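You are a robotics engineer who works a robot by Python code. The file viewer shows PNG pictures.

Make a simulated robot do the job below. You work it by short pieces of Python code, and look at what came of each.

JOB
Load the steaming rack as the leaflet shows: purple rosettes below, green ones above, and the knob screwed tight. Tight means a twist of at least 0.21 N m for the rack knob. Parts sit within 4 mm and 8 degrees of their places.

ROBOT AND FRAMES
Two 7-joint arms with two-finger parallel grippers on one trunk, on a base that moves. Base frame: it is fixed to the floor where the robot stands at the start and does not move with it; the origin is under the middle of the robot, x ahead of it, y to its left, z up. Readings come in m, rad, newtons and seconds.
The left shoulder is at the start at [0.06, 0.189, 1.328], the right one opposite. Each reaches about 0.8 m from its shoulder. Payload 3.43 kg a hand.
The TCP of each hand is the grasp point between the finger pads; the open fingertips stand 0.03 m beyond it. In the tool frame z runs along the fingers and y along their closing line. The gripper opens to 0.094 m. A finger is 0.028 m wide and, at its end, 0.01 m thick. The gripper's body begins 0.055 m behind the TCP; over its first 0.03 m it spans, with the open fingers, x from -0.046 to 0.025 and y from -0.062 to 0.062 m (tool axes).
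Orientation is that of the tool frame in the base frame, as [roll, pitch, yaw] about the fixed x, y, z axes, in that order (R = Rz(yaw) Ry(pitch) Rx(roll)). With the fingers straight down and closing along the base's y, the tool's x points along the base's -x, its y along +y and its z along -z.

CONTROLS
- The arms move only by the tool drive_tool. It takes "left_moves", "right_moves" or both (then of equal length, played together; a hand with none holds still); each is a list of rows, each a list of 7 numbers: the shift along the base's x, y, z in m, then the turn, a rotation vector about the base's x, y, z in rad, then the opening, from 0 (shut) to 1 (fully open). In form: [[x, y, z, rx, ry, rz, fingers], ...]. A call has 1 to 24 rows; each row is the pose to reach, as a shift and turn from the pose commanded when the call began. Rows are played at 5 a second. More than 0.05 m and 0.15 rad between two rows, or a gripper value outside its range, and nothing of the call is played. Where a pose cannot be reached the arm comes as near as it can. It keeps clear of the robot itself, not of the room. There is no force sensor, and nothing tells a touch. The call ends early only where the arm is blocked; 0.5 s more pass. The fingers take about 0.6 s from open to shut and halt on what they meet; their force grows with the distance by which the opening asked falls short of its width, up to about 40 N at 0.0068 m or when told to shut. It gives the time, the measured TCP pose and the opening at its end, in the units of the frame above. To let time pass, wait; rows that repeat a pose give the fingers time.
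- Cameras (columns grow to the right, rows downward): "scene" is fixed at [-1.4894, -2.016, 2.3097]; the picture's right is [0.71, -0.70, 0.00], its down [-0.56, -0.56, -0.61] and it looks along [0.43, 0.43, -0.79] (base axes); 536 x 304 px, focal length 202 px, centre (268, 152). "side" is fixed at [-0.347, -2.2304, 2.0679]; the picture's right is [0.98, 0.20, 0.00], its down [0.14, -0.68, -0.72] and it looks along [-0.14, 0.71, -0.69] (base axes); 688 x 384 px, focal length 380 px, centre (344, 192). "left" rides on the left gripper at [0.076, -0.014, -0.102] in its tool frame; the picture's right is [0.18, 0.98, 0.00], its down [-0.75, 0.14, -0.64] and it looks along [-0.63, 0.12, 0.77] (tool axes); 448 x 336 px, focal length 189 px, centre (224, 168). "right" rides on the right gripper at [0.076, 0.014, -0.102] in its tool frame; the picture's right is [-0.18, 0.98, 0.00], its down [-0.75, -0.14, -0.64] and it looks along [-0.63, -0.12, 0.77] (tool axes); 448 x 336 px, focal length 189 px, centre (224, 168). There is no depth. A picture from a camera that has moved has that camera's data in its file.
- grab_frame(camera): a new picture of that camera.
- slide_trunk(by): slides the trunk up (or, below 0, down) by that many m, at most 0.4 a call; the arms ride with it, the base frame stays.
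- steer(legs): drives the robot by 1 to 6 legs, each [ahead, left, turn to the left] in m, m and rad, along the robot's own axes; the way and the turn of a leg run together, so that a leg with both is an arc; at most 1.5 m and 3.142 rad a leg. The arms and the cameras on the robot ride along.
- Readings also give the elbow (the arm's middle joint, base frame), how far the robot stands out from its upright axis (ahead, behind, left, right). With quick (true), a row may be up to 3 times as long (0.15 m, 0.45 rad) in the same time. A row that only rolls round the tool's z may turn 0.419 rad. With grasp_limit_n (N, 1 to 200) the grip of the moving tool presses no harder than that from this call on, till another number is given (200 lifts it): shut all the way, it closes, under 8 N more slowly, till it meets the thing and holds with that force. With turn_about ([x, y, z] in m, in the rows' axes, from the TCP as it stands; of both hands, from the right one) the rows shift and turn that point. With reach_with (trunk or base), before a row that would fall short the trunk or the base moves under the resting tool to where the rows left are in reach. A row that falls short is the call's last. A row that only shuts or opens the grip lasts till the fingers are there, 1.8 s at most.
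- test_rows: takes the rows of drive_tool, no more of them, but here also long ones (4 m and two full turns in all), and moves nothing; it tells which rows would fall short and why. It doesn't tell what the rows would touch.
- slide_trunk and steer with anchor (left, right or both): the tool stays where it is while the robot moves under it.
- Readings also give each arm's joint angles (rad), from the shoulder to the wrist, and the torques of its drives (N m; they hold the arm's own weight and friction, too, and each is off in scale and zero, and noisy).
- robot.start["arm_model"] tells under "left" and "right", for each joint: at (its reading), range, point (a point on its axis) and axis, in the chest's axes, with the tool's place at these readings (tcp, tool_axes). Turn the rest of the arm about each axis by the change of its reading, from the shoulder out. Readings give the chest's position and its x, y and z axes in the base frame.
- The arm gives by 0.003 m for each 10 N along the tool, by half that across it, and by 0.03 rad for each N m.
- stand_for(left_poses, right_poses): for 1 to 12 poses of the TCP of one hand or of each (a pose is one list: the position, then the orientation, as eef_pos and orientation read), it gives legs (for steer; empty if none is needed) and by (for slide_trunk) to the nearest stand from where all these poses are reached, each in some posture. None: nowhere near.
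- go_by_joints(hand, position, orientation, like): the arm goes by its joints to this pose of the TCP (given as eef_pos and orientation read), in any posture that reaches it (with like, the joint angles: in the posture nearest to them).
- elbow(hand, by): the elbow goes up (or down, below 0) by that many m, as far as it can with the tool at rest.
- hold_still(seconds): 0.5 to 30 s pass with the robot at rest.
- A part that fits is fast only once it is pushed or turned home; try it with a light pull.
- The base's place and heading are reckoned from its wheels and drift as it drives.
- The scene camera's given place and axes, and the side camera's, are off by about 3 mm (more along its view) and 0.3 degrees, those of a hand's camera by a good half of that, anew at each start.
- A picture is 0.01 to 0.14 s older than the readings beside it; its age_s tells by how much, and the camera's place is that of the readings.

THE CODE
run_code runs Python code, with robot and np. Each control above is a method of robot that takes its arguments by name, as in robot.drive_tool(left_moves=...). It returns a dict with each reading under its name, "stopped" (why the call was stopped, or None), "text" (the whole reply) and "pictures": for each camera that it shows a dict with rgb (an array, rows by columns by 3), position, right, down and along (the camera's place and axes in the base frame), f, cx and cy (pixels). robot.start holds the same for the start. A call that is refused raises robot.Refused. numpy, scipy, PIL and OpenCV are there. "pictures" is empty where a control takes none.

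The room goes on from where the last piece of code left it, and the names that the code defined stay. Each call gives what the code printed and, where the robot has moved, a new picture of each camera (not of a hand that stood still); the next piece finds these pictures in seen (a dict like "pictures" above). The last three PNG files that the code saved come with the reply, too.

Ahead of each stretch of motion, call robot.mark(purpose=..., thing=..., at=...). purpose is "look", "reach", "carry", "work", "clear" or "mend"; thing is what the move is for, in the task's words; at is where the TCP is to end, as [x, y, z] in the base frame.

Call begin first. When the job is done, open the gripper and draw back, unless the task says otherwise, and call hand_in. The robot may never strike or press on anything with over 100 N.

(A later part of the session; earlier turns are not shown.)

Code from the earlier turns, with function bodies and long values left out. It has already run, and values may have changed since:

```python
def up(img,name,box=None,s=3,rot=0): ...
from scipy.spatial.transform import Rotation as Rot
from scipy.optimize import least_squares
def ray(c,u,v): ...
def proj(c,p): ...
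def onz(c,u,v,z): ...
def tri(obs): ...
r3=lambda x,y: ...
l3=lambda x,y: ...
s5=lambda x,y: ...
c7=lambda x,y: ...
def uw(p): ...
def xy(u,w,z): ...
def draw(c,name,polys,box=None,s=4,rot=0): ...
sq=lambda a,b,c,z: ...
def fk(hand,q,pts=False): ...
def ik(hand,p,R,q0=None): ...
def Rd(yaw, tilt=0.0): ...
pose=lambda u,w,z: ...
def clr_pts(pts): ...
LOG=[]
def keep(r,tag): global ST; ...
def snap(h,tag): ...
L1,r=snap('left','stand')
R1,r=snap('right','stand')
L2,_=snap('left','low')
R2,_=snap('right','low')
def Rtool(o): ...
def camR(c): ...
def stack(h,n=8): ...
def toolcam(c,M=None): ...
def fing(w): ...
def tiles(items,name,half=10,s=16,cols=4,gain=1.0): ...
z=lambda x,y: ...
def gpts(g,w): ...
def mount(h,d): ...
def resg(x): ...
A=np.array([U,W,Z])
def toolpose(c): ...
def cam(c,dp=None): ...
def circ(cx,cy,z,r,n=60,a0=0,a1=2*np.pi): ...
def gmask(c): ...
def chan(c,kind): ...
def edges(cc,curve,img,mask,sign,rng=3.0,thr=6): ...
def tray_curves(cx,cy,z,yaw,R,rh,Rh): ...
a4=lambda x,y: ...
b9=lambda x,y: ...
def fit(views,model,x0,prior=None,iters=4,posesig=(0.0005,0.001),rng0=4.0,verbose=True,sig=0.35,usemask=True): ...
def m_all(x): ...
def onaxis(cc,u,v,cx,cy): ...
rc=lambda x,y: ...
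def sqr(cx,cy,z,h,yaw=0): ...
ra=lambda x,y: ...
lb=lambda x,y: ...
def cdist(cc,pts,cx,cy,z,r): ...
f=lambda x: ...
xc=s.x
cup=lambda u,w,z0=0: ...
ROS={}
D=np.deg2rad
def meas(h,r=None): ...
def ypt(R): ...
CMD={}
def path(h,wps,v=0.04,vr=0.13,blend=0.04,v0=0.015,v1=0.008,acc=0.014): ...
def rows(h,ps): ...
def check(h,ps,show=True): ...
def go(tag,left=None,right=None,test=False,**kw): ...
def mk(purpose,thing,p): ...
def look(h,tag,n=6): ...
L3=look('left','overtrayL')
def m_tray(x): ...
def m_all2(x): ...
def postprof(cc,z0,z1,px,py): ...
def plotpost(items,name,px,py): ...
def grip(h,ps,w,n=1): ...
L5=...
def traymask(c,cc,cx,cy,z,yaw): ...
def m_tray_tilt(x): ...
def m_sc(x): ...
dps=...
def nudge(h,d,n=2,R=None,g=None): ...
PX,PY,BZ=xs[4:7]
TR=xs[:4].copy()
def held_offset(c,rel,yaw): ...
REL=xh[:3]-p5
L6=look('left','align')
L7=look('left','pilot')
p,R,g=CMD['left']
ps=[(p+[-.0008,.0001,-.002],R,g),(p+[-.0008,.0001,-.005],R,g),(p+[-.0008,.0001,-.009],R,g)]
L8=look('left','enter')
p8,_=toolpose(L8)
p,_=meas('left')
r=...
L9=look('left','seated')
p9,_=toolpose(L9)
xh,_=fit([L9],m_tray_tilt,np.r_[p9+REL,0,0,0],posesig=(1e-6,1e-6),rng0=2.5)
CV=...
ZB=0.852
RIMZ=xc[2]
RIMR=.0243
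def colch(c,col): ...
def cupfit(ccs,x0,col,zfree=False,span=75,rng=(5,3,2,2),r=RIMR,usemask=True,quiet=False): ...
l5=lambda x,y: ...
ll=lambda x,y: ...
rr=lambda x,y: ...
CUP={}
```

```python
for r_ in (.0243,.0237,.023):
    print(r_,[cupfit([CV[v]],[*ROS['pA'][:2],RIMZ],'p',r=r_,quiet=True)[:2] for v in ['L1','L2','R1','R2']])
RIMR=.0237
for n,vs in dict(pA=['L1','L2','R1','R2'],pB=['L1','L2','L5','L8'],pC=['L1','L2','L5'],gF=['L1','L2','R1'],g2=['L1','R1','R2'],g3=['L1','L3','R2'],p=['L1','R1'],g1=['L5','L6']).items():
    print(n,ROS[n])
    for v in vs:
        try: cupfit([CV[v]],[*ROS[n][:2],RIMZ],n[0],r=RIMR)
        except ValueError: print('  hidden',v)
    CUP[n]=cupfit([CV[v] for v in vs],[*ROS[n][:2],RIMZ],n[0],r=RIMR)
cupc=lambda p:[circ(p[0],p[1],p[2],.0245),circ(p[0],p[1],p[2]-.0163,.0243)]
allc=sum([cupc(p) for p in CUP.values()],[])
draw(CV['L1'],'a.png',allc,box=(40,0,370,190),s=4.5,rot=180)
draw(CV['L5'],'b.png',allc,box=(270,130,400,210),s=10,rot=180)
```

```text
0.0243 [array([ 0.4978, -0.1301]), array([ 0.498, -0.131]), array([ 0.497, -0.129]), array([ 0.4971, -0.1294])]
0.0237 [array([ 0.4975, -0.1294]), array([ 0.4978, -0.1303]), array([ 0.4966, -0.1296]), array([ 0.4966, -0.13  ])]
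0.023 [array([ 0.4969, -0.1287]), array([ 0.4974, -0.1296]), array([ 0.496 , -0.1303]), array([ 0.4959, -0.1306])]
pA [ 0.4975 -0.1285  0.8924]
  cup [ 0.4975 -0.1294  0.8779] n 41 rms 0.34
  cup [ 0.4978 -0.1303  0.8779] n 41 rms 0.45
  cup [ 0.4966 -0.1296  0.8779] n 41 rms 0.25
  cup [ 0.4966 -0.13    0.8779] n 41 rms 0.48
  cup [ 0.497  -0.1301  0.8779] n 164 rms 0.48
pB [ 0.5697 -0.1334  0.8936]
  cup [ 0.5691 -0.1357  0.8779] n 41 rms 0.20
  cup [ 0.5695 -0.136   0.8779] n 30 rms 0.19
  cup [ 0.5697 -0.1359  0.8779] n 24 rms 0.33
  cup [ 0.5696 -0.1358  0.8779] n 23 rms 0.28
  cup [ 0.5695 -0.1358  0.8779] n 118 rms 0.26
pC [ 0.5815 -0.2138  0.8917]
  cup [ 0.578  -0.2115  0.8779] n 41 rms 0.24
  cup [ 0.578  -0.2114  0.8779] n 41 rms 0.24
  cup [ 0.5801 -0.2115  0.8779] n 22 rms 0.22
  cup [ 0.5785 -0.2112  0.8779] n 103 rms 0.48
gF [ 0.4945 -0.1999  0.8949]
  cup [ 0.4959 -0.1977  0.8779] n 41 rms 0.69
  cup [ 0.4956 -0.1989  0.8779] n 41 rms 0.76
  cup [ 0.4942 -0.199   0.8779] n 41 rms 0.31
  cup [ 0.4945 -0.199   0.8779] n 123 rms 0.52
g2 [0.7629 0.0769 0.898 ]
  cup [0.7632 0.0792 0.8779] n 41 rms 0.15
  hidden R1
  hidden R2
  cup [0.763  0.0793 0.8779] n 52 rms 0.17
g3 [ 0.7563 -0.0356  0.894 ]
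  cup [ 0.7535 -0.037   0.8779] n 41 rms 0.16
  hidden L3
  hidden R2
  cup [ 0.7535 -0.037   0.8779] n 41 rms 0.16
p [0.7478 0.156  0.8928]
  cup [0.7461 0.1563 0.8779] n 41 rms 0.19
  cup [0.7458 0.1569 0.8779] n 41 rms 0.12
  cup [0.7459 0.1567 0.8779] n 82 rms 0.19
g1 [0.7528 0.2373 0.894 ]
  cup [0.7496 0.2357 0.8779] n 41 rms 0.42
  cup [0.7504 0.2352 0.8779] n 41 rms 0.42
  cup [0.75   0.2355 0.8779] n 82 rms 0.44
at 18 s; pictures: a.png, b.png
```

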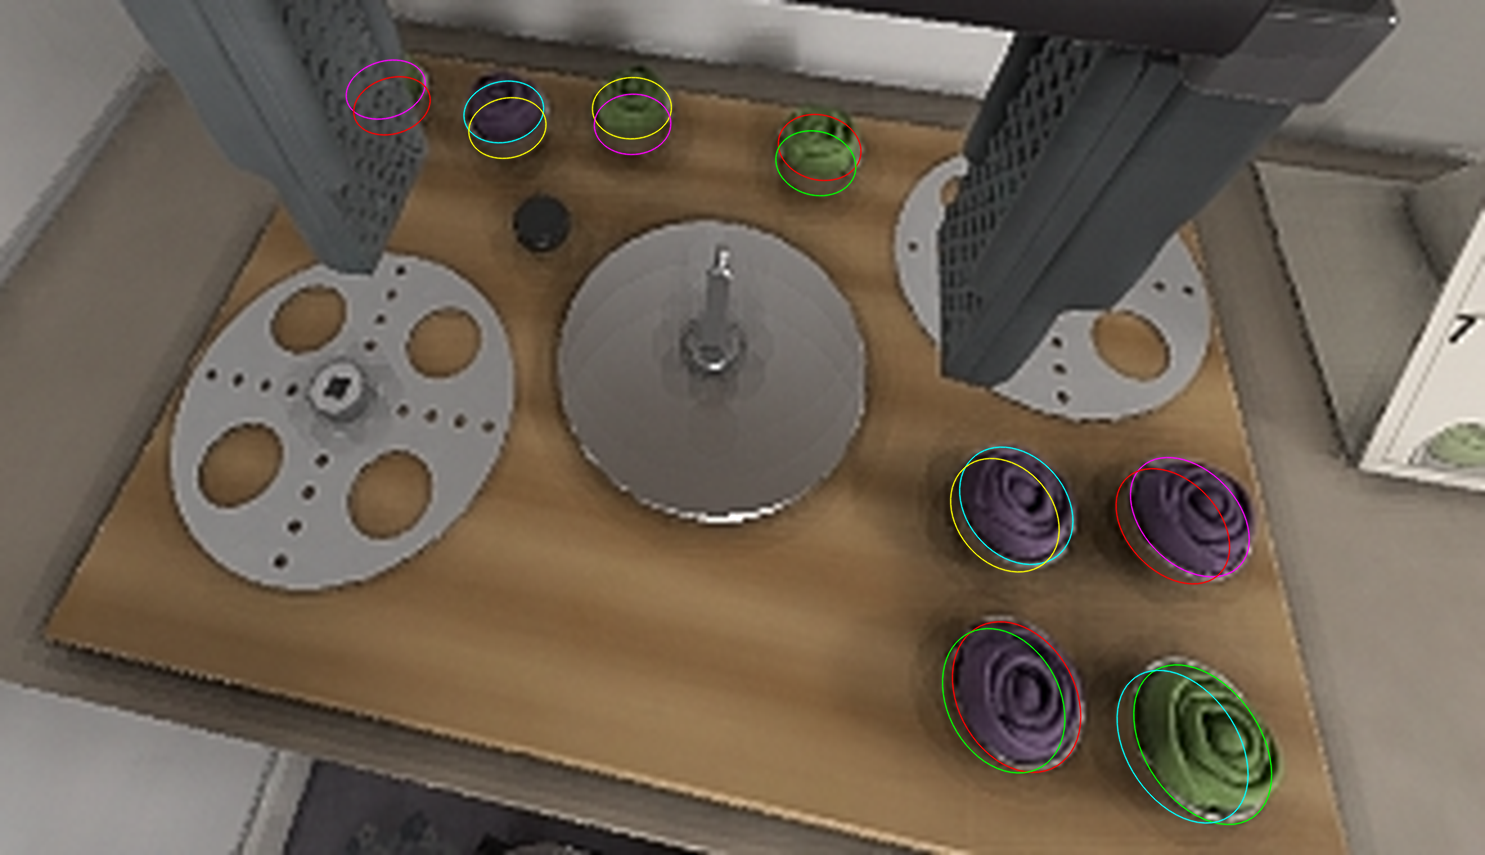

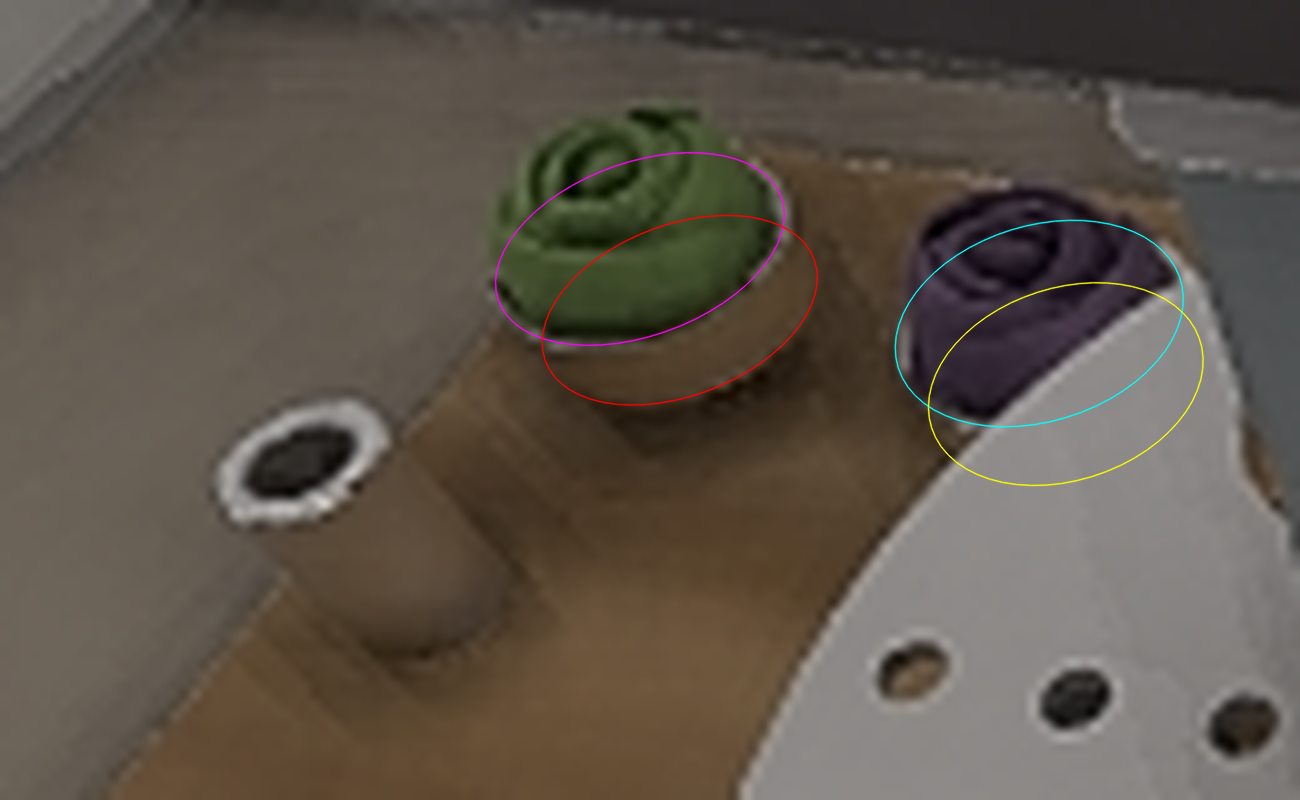

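```python
x,d=fit([L9],lambda x:[(c,s,'b') for c,s in tray_curves(*TR,.0848,.0199,.0546)],np.zeros(1),posesig=(.001,.0007),prior=lambda x:x*1e3,verbose=False,rng0=3)
print('L9 corr',d*1e3);CV['L9']=cam(L9,d[0])
b10=lambda x,y:(CV['L5'],400-x/10,210-y/10)
sb=onz(*b10(428,598),ZB);print('spacer foot',sb,'top',onaxis(*b10(303,462),*sb[:2]))
def ringfit(ccs,x0,ch,sg,rng=(3,2,2),arc=None):
    x=np.array(x0,float)
    for rg in rng:
        E=[(cc,edges(cc,circ(*x,40),chan(cc,ch),None,sg,rng=rg,thr=4)) for cc in ccs]
        f=lambda y:np.concatenate([((proj(cc,circ(*y,40)[e[:,0].astype(int)])-e[:,1:3])*e[:,3:5]).sum(1) for cc,e in E])
        s=least_squares(f,x,x_scale=1e-3,loss='soft_l1',f_scale=.3);x=s.x
    print(x,len(s.fun),np.sqrt(np.mean(s.fun**2)));return x
st=onaxis(*b10(303,462),*sb[:2])
so=ringfit([CV[k] for k in ('L5','L6','L8','L9')],[*st,.012],'b',1)
si=ringfit([CV[k] for k in ('L5','L6','L8','L9')],[*so[:3],.0075],'b',-1,rng=(1.5,1.5))
KN=np.array([.6766,.1141,.8724])
mod=[circ(*so),circ(*si),circ(so[0],so[1],ZB,so[3]),circ(*KN,.015),circ(KN[0],KN[1],KN[2]-.012,.015),circ(KN[0],KN[1],ZB,.008)]
draw(CV['L9'],'a.png',mod,box=(280,150,448,240),s=9,rot=180)
draw(CV['R1'],'b.png',mod,box=(405,125,445,160),s=20,rot=180)
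```

```text
L9 corr [[ 1.0697 -0.4844  1.5254 -0.1254 -0.0513  0.1921]]
spacer foot [0.6867 0.2505 0.852 ] top [0.6872 0.2502 0.8891]
[0.6865 0.2483 0.8908 0.0119] 160 0.3495703450284614
[0.6861 0.2481 0.8912 0.0076] 160 0.2578550651558347
at 18 s; pictures: a.png, b.png
```

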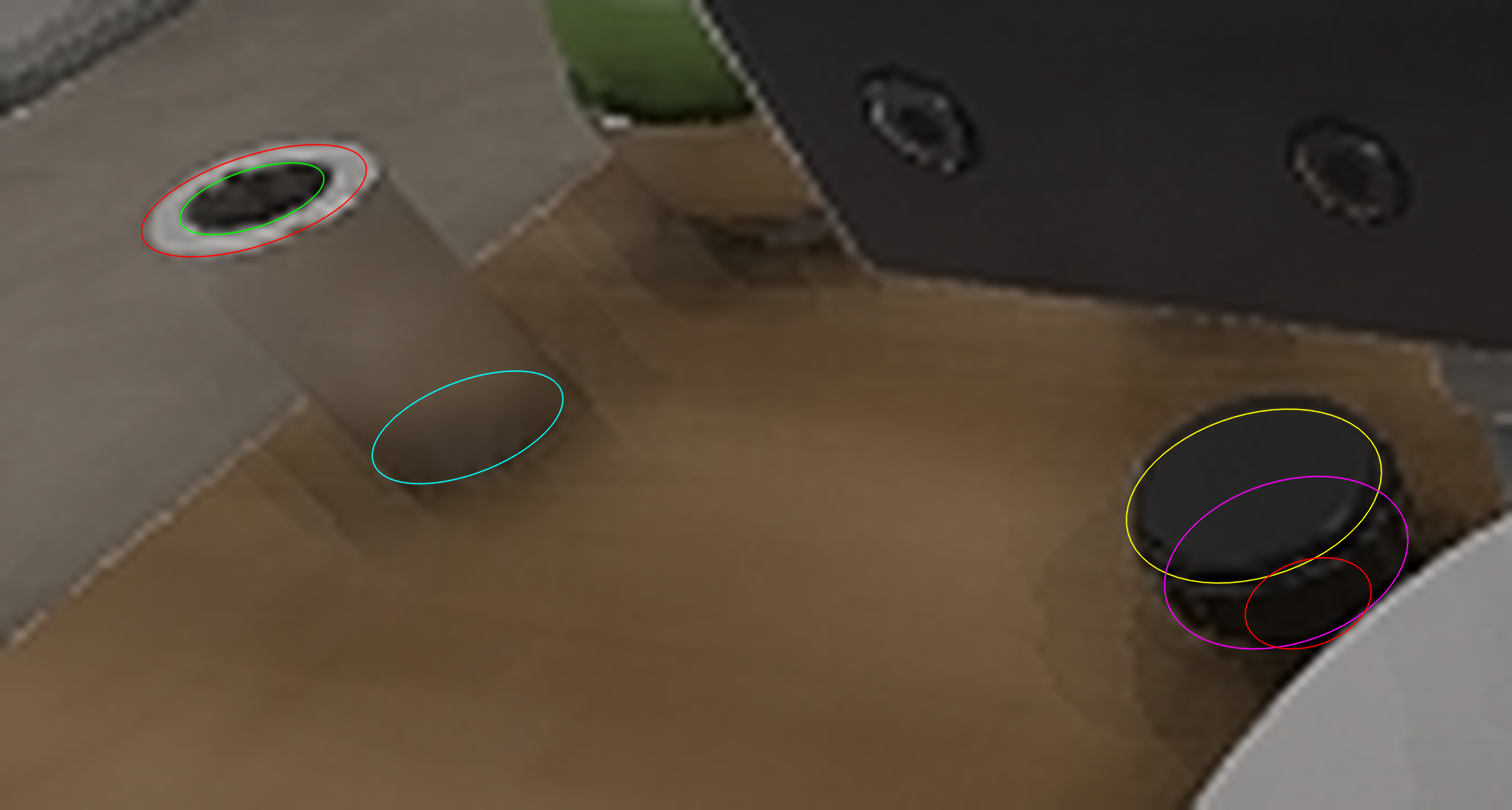

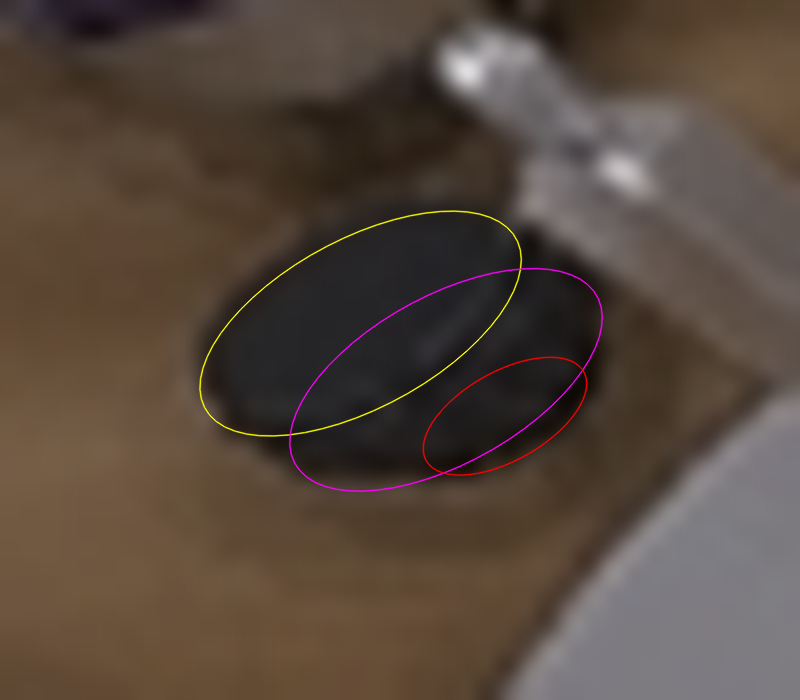

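```python
SP=np.array([.6865,.2485,.8912])
def boxpts(x,y,z,st=.003):
    g=[np.linspace(a,b,max(2,int(np.ceil(abs(b-a)/st))+1)) for a,b in (x,y,z)]
    X,Y,Zz=np.meshgrid(*g,indexing='ij');m=np.zeros(X.shape,bool)
    m[[0,-1]]=1;m[:,[0,-1]]=1;m[:,:,[0,-1]]=1
    return np.c_[X[m],Y[m],Zz[m]]
BODY=np.vstack([boxpts((-.046,.025),(-.062,.062),(-.085,-.055)),boxpts((-.05,.04),(-.07,.07),(-.2,-.085),.006),boxpts((.04,.10),(-.035,.035),(-.135,-.082),.005)])
FING=np.vstack([boxpts((-.014,.014),(0,.010),(.008,.03)),boxpts((-.014,.014),(0,.018),(-.02,.008)),boxpts((-.014,.014),(0,.024),(-.055,-.02))])
def gp(p,R,g):
    w=g*.094/2;f=FING+[0,w,0]
    return np.vstack([f,f*[1,-1,1],BODY])@R.T+p
OBS={}
def setcup(n,u,w,zl): OBS[n]=[(u,w,.0247,zl-.009,zl+.0165),(u,w,.022,zl,zl+.031),(u,w,.016,zl,zl+.038)]
for n,p in CUP.items(): setcup(n,p[0],p[1],.8616)
OBS['post']=[(PX,PY,.0071,.86,.956),(PX,PY,.0032,.86,.971)]
OBS['tray1']=[(PX,PY,.085,.852,.8785)];OBS['hub1']=[(PX,PY,.012,.86,.8965)]
OBS['tray2']=[(TR[0],TR[1],.085,.85,.855)];OBS['hub2']=[(TR[0],TR[1],.012,.85,.873)]
OBS['spacer']=[(SP[0],SP[1],.012,.85,.892)];OBS['knob']=[(KN[0],KN[1],.0155,.85,.874)];OBS['board']=[(.6,0,1,.5,.852)]
def cyld(P_,c):
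    dr=np.hypot(P_[:,0]-c[0],P_[:,1]-c[1])-c[2];dz=np.maximum(P_[:,2]-c[4],c[3]-P_[:,2])
    return (np.hypot(np.maximum(dr,0),np.maximum(dz,0))+np.minimum(np.maximum(dr,dz),0)).min()
def cylpts(r,z0,z1,n=36): return np.vstack([circ(0,0,z,r,n) for z in np.linspace(z0,z1,5)]+[circ(0,0,z0,r*k,n) for k in (.3,.6,.85)])
def clear(h,ps,held=None,heldw=None,skip=(),lim=.02):
    """least gap of the gripper (and of the held thing, points in the tool frame) to each part along a path"""
    seq=[tuple(CMD[h])]+list(ps);best={}
    for i in range(1,len(seq)):
        (p0,R0,g0),(p1,R1_,g1)=seq[i-1],seq[i];rv=Rot.from_matrix(R1_@R0.T).as_rotvec()
        for t in (.25,.5,.75,1):
            p=p0+(p1-p0)*t;R=Rot.from_rotvec(rv*t).as_matrix()@R0;g=g0+(g1-g0)*t
            if heldw: g=max(g,heldw/.094)
            sets=[('',gp(p,R,g))]+([('held-',held@R.T+p)] if held is not None else [])
            for pre,P_ in sets:
                ds={n:min(cyld(P_,c) for c in cs) for n,cs in OBS.items() if n not in skip}
                ds['leaflet']=np.hypot(np.maximum(P_[:,1]+.308,0),np.maximum((.62+(P_[:,2]-.84)*.62-P_[:,0])*.85,0)).min();ds['wall']=(.84-P_[:,0]).min()
                for n,v in ds.items():
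                    if v<best.get(pre+n,(9,0))[0]: best[pre+n]=(v,i)
    print(h,'gaps mm(row):',', '.join('%s %.0f(%d)'%(n,v*1e3,i) for n,(v,i) in sorted(best.items(),key=lambda kv:kv[1]) if v<lim))
    return best
mk('clear','lower tray',CMD['left'][0])
r=go('release tray1',left=grip('left',[],.062))
L10=look('left','tray1 free')
xh,_=fit([L10],m_tray_tilt,np.r_[PX,PY,.878,0,0,0],posesig=(1e-6,1e-6),rng0=2.5);print('rel',xh[:3]-toolpose(L10)[0])
pl=path('left',[([.672,.012,.965],Rd(0),None),([.743,.1567,.945],None,None)],blend=.04)
pr=path('right',[([.497,-.130,.95],Rd(D(-45)),.062)])
clear('left',pl);clear('right',pr);go('t',left=pl,right=pr,test=True)
```

```text
release tray1 left t 18.9 at [0.6185 0.008  0.9186] err mm [-2.5 -0.8  0.1] ypt [-0.26  0.11  0.15] w 0.0618 chest z 1.1773
tray1 free left camera says tool at [0.6184 0.0095 0.9191] [-0.25 -0.01  0.1 ]
x [ 0.621   0.0097  0.8783  0.0068 -0.0081  0.0091]
sd [0.0001 0.0001 0.0002 0.0018 0.0036 0.005 ]
n 118 rms px 0.45182301797500696
pose corr (mm, mrad)
 [[ 0.  0.  0.  0. -0.  0.]]
rel [ 0.0027  0.0001 -0.0408]
left gaps mm(row): post 5(1), tray1 12(1), p 17(7), hub1 18(1), g2 19(7)
right gaps mm(row): 
left 9 rows; wall shelf clearance 0.078; ik err 0.00 q end [-0.05  1.05  0.05  1.17  0.    0.87  0.06]
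right 9 rows; wall shelf clearance 0.164; ik err 0.00 q end [-0.22  0.33  0.49  2.1  -0.    0.22  1.  ]
every row is in reach
at 19 s; pictures: scene, left, side
```

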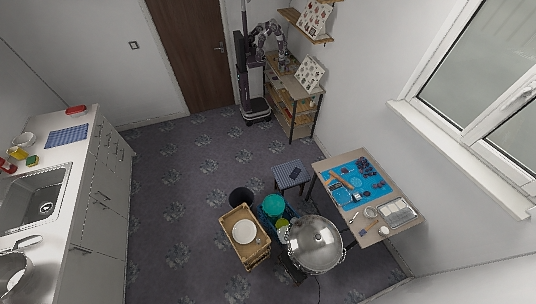

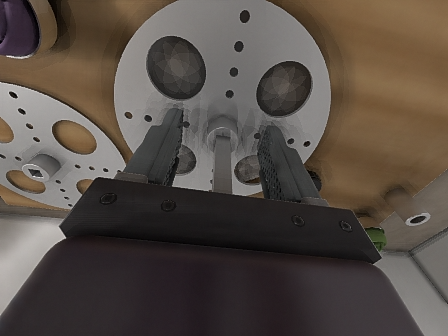

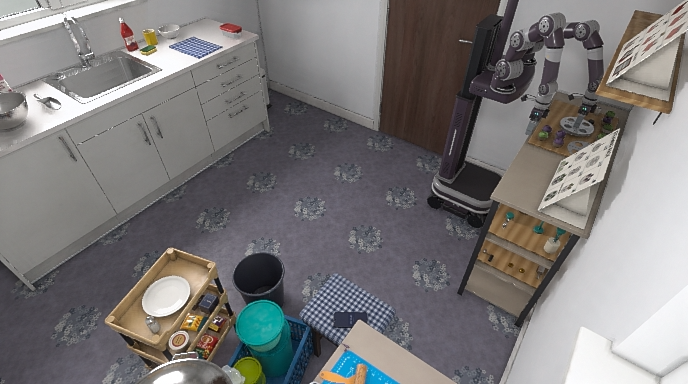

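```python
mk('reach','purple rosettes',[.746,.1567,.897])
r=go('over p/pA',left=pl,right=pr)
Lp=look('left','over p');Rp=look('right','over pA')
cp=cupfit([cam(Lp)],CUP['p'],'p',r=RIMR,span=85);ca=cupfit([cam(Rp)],CUP['pA'],'p',r=RIMR,span=85)
draw(cam(Lp),'a.png',cupc(cp),box=(60,0,390,200),s=4.5,rot=180)
draw(cam(Rp),'b.png',cupc(ca),box=(60,0,390,200),s=4.5,rot=180)
```

```text
over p/pA left t 21.7 at [0.7446 0.1569 0.9463] err mm [1.6 0.2 1.3] ypt [-0.26  0.11  0.03] w 0.0618 chest z 1.1779
over p/pA right t 21.7 at [ 0.4964 -0.1307  0.9506] err mm [-0.6 -0.7  0.6] ypt [-45.06  -0.17  -0.09] w 0.0627 chest z 1.1779
over p left camera says tool at [0.7434 0.1582 0.9455] [-0.17  0.08  0.1 ]
over pA right camera says tool at [ 0.497  -0.1298  0.953 ] [-45.06  -0.22  -0.08]
  cup [0.7435 0.1557 0.8779] n 41 rms 0.86
  cup [ 0.4986 -0.1314  0.8779] n 41 rms 0.45
at 22 s; pictures: scene, right, left, side, a.png, b.png
```

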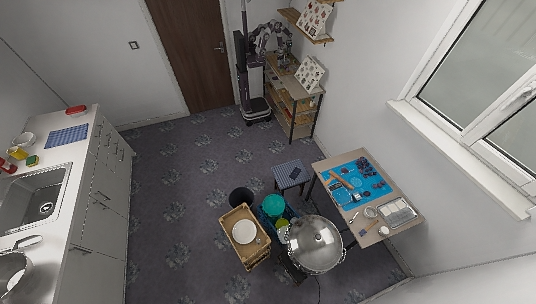

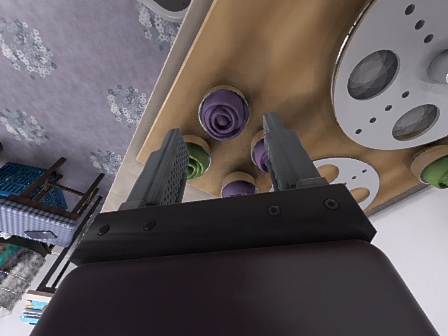

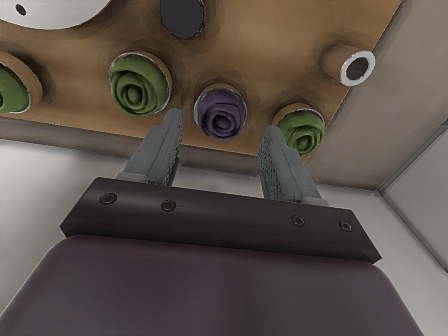

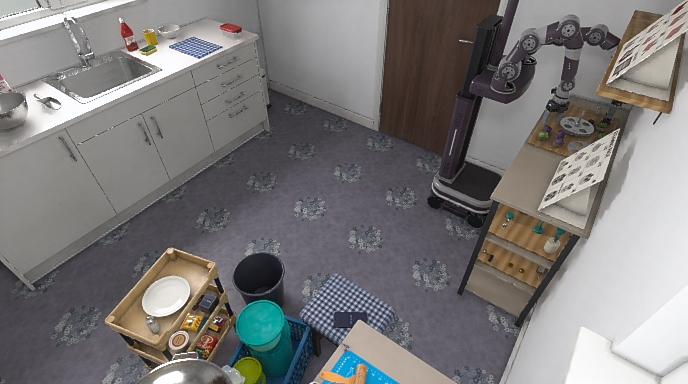

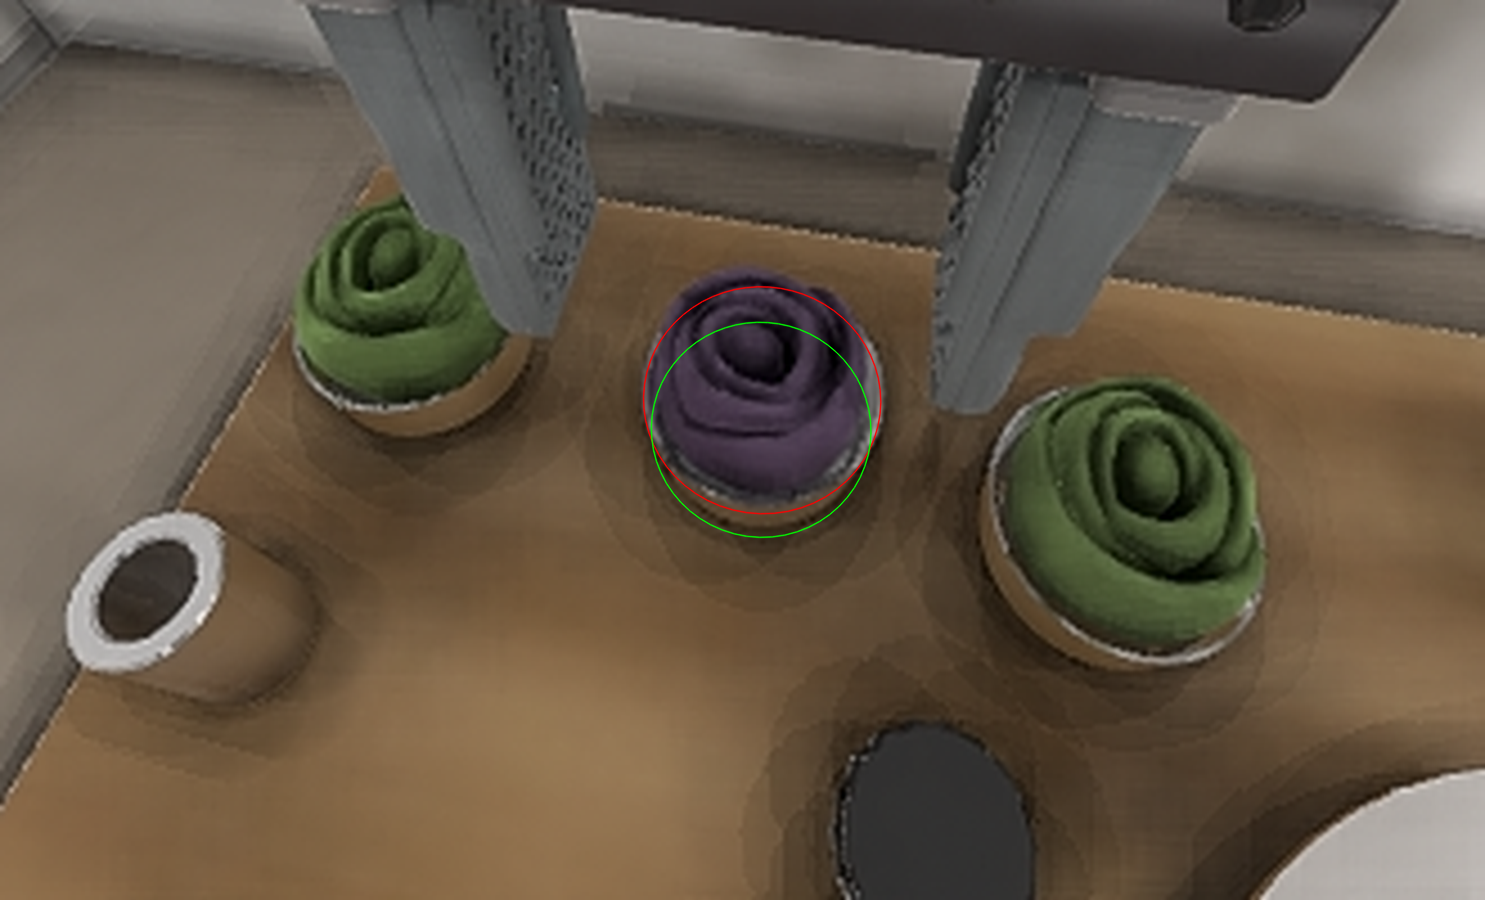

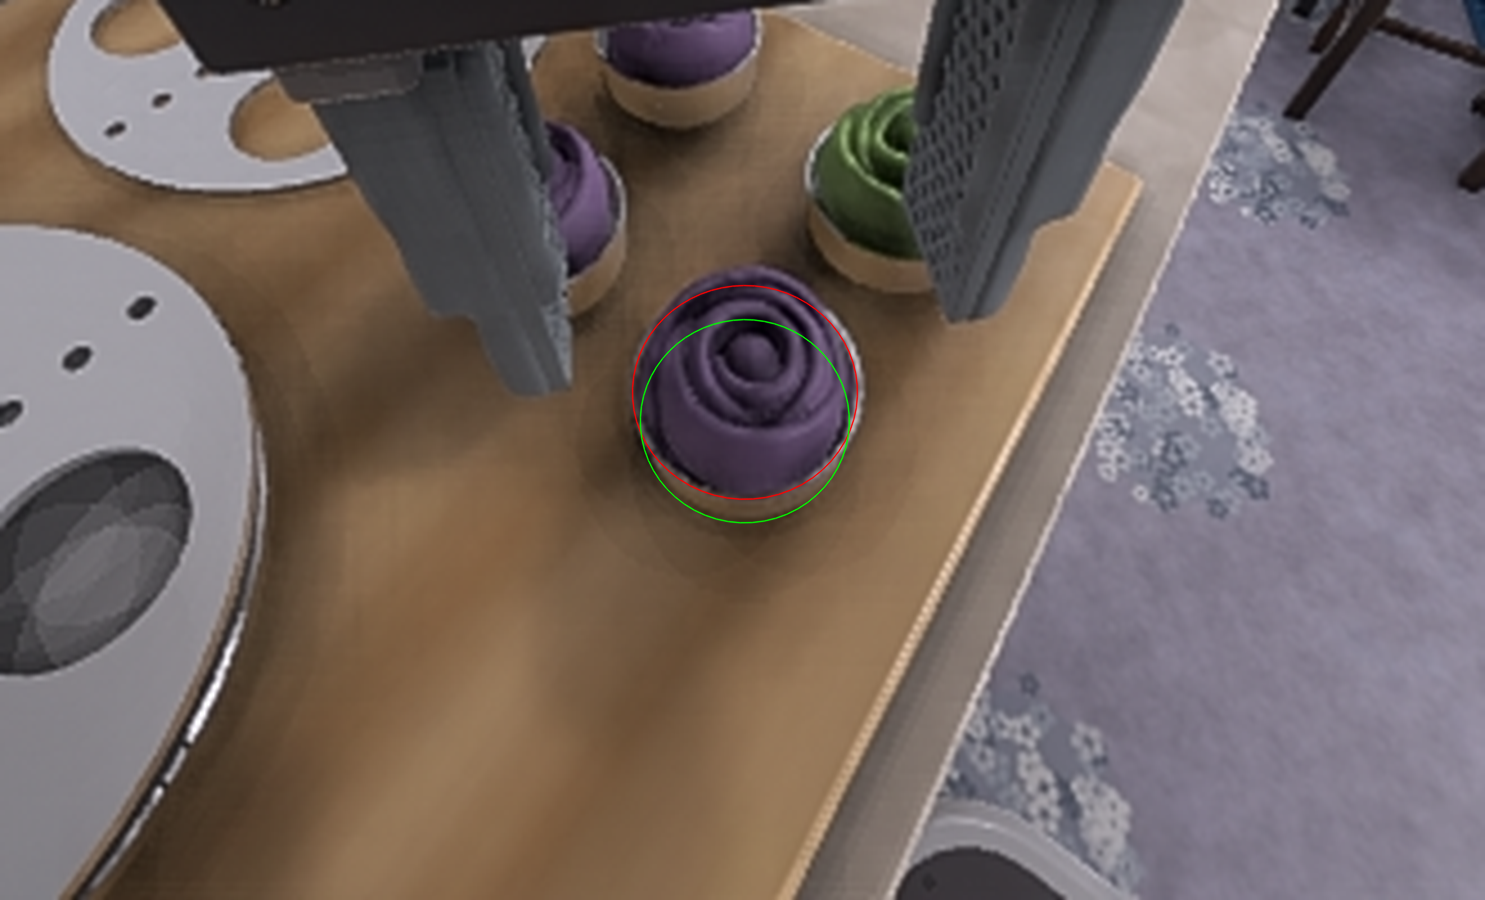

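```python
def relmounts(h):
    seenk=set();Ps=[];Rs=[]
    for c in LOG:
        k=tuple(np.round(c['position'],4))
        if c['hand']!=h or k in seenk: continue
        seenk.add(k);Rt=Rtool(c['ori']);Ps.append(Rt.T@(c['position']-c['tcp']));Rs.append(Rt.T@camR(c))
    return np.array(Ps),Rot.from_matrix(np.array(Rs))
for h in ('left','right'):
    Ps,Rs=relmounts(h);print(h,len(Ps),Ps.mean(0),Ps.std(0),Rs.mean().as_euler('xyz',degrees=True),Rs.as_euler('xyz',degrees=True).std(0))
print(relmounts('left')[0])
up(Lp['rgb']*1.3,'a.png',box=(185,72,257,144),s=13,rot=180)
up(Rp['rgb']*1.1,'b.png',box=(188,74,260,146),s=13,rot=180)
```

```text
left 12 [ 0.077  -0.0132 -0.1019] [0.0008 0.0006 0.0008] [-39.8858  -0.0239  79.3816] [0.0628 0.0702 0.0587]
right 4 [ 0.0764  0.0143 -0.1035] [0.0006 0.0005 0.001 ] [-39.954    0.052  100.5811] [0.0543 0.0329 0.044 ]
[[ 0.0773 -0.0128 -0.1023]
 [ 0.077  -0.0134 -0.1013]
 [ 0.0776 -0.0128 -0.102 ]
 [ 0.0786 -0.0134 -0.1022]
 [ 0.0779 -0.0143 -0.1014]
 [ 0.0767 -0.014  -0.1018]
 [ 0.0759 -0.0133 -0.1023]
 [ 0.0765 -0.0128 -0.1034]
 [ 0.0763 -0.0129 -0.1018]
 [ 0.0766 -0.014  -0.1   ]
 [ 0.0759 -0.0124 -0.1027]
 [ 0.0771 -0.0129 -0.1013]]
at 22 s; pictures: a.png, b.png
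```

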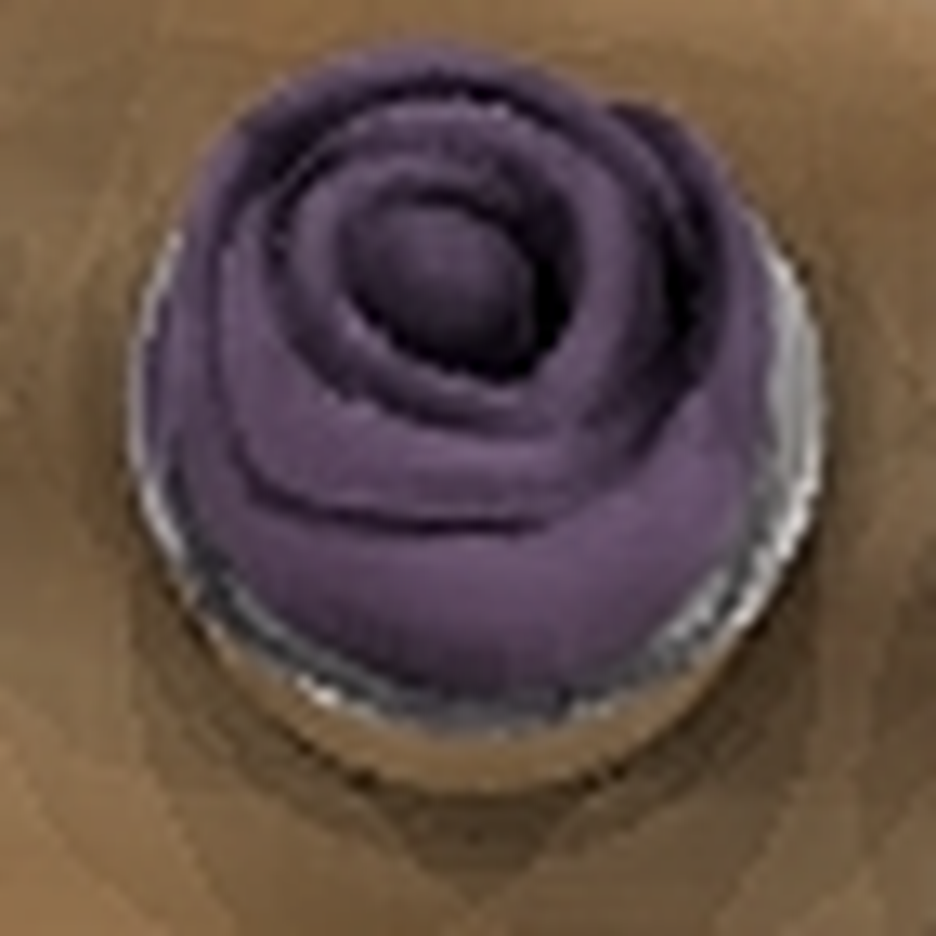

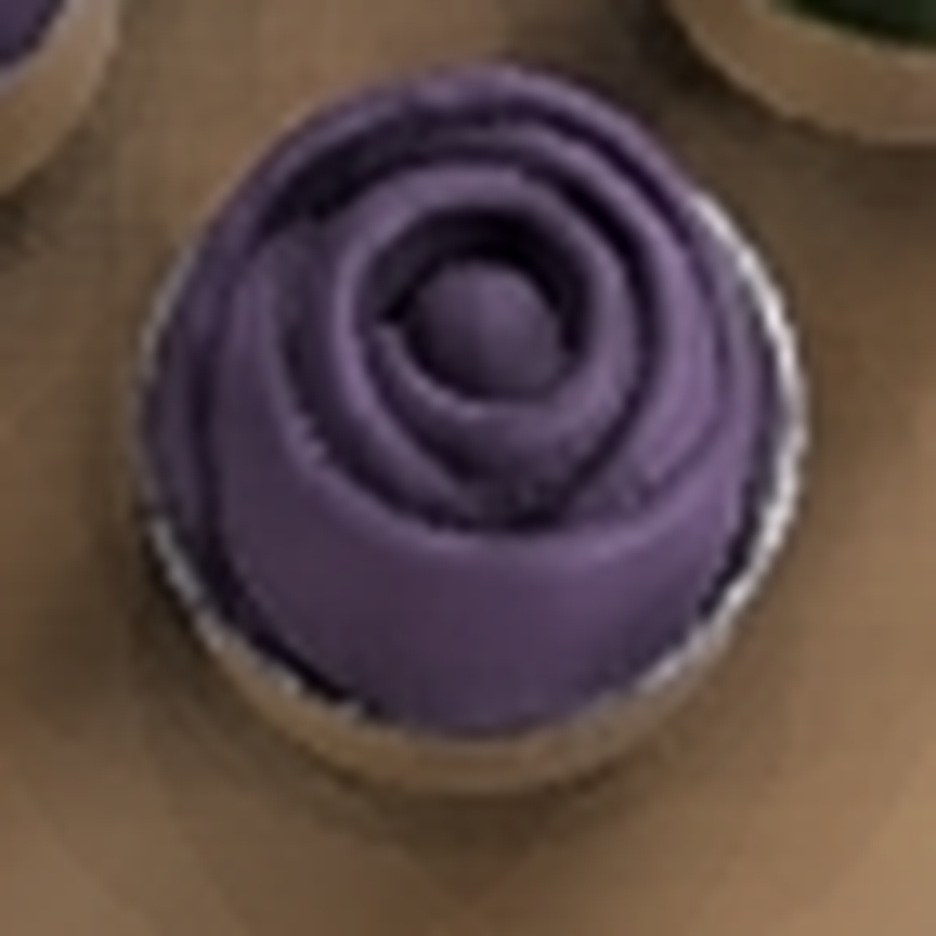

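```python
GM={h:(np.array([0.0767,0.0137*sg,-0.1023]),Rot.from_euler('xyz',[-39.92,0,90+sg*10.6],degrees=True).as_matrix()) for h,sg in (('left',-1),('right',1))}
def toolpose(c):
    p,R=GM[c['hand']];Rt=camR(c)@R.T;pt=np.array(c['position'])-Rt@p
    Rm=Rot.from_matrix(np.array([Rt,Rtool(c['ori'])])).mean().as_matrix()
    return A@(pt+c['tcp'])/2,A@Rm
def colch2(c,col):
    a=c['rgb'].astype(float)+4
    return 200*np.clip(a[...,2]/a[...,0],0,.95) if col=='p' else 300*np.clip(a[...,1]/a[...,0],0,1.0)
def cupfit2(cc,x0,col,span=95,lspan=40,rng=(4,2.5,2),free=(0,1),axis=None,show=None,mask=True,quiet=False):
    """x: rim centre (3), rim radius, wall height, lower radius"""
    x=np.r_[x0[:3],CUPG];o=cc['position'];az=np.arctan2(o[1]-x[1],o[0]-x[0]);m=gmask(cc) if mask else None;free=list(free)
    if m is not None and 'extra' in cc: m=m|cc['extra']
    Ra=np.eye(3) if axis is None else axis
    cv=lambda x:[circ(0,0,0,x[3],61,az-D(span),az+D(span))@Ra.T+x[:3],circ(0,0,-x[4],x[5],25,az-D(lspan),az+D(lspan))@Ra.T+x[:3]]
    for rg in rng:
        c0,c1=cv(x);E=[edges(cc,c0,colch2(cc,col),m,1,rng=rg,thr=4),edges(cc,c1,chan(cc,'l'),m,1,rng=min(rg,2.5),thr=3)]
        def res(y):
            z=x.copy();z[free]=y
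            return np.concatenate([((proj(cc,c[e[:,0].astype(int)])-e[:,1:3])*e[:,3:5]).sum(1) for c,e in zip(cv(z),E)])
        s=least_squares(res,x[free],x_scale=1e-3,loss='soft_l1',f_scale=.3);x[free]=s.x
    n0=len(E[0])
    if not quiet: print('  cup',x,'n',n0,len(E[1]),'rms %.2f'%np.sqrt(np.mean(s.fun**2)),'mean rim %.2f low %.2f'%(s.fun[:n0].mean(),s.fun[n0:].mean() if len(E[1]) else 0))
    if show:
        u,v=proj(cc,x[:3]).round().astype(int);hh=int(1.5*.025*189/np.linalg.norm(x[:3]-o))+10
        draw(cc,show,cv(x),box=(u-hh,v-hh,u+hh,v+hh),s=400//hh,rot=180)
    return x
CUPG=np.array([.025,.0163,.0243])
for c,n,f in ((Lp,'p','a.png'),(Rp,'pA','b.png')):
    print(toolpose(c)[0]);cupfit2(cam(c),CUP[n],'p',free=(0,1,3,4),show=f)
for n in ('g1','g2'): cupfit2(cam(Lp),CUP[n],'g',free=(0,1,3,4),span=80)
```

```text
[0.7444 0.1574 0.9458]
  cup [0.7465 0.155  0.8779 0.0254 0.0149 0.0243] n 61 25 rms 0.34 mean rim 0.04 low -0.04
[ 0.497  -0.1304  0.9517]
  cup [ 0.4985 -0.1329  0.8779  0.0255  0.0152  0.0243] n 61 25 rms 0.35 mean rim 0.03 low -0.03
  cup [0.7503 0.2354 0.8779 0.0251 0.0158 0.0243] n 40 25 rms 0.22 mean rim -0.01 low -0.01
  cup [ 0.7436  0.0901  0.8779  0.0281 -0.0327  0.0243] n 17 12 rms 0.75 mean rim -0.09 low 0.10
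at 22 s; pictures: a.png, b.png
```

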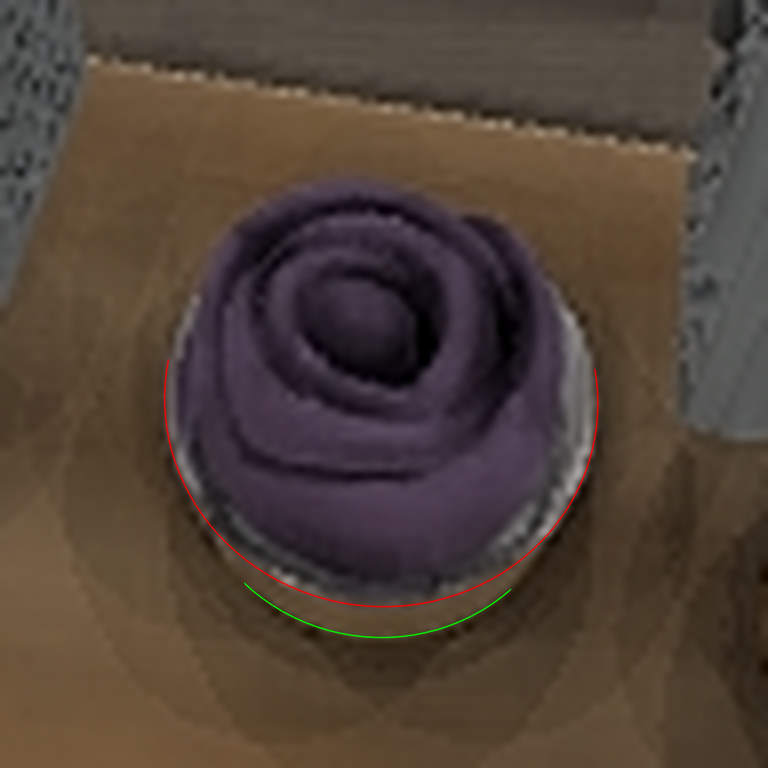

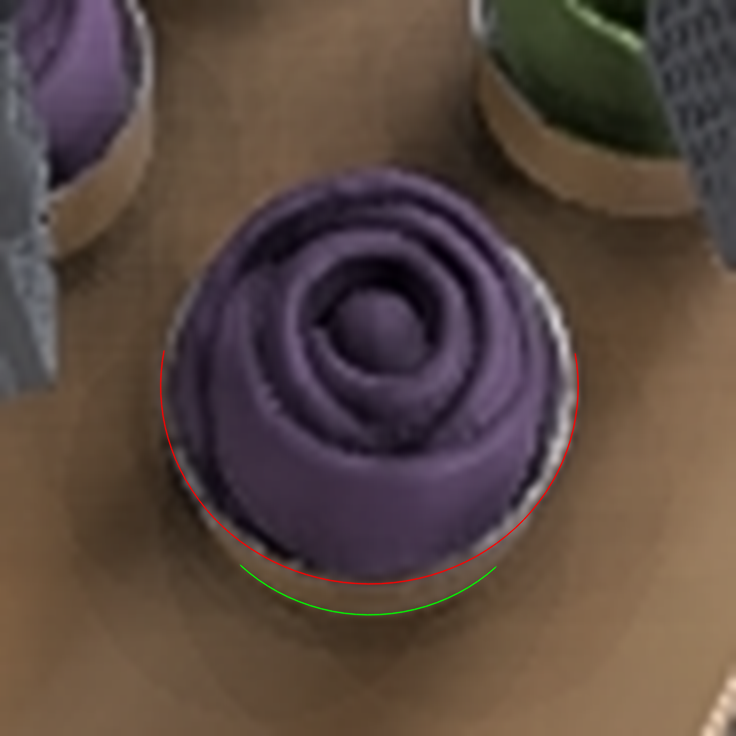

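```python
CUPG=np.array([.0253,.0152,.0243])
CUP['p']=np.array([.7463,.1553,RIMZ]);CUP['pA']=np.array([.4977,-.1318,RIMZ])
def target(h,c,goal):
    """commanded position that brings the measured tool (picture c) to goal"""
    return CMD[h][0]+(np.array(goal)-toolpose(c)[0])
GZ=.8975
pl=path('left',[(target('left',Lp,[*CUP['p'][:2],GZ]),None,None)],v0=.014,v1=.006,acc=.008)
pr=path('right',[(target('right',Rp,[*CUP['pA'][:2],GZ]),None,None)],v0=.014,v1=.006,acc=.008)
clear('left',pl);clear('right',pr);check('left',pl)
n=max(len(pl),len(pr));pl+=[pl[-1]]*(n-len(pl));pr+=[pr[-1]]*(n-len(pr))
r=go('grip p/pA',left=grip('left',pl,0),right=grip('right',pr,0),grasp_limit_n=12)
Lg=look('left','grip p');Rg=look('right','grip pA')
up(Lg['rgb']*1.3,'a.png',box=(150,70,300,210),s=7,rot=180)
up(Rg['rgb']*1.1,'b.png',box=(150,70,300,210),s=7,rot=180)
```

```text
left gaps mm(row): p 4(4), g2 5(4), g1 10(4), board 15(4)
right gaps mm(row): pA 6(4), gF 8(4), board 14(4), pB 16(4)
left 4 rows; wall shelf clearance 0.095; ik err 0.00 q end [-0.06  1.15  0.08  1.11 -0.    0.81  0.07]
grip p/pA left t 24.1 at [0.7449 0.1554 0.8984] err mm [0.  0.8 1.7] ypt [ 0.14 -0.29  0.03] w 0.0485 chest z 1.178
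grip p/pA right t 24.1 at [ 0.4961 -0.1304  0.8962] err mm [-1.6  1.   0.4] ypt [-45.06  -0.06  -0.21] w 0.0489 chest z 1.178
grip p left camera says tool at [0.7448 0.1555 0.8971] [ 0.12 -0.23  0.02]
grip pA right camera says tool at [ 0.4972 -0.1303  0.8964] [-45.05  -0.07  -0.18]
at 24 s; pictures: scene, right, left, side, a.png, b.png
```

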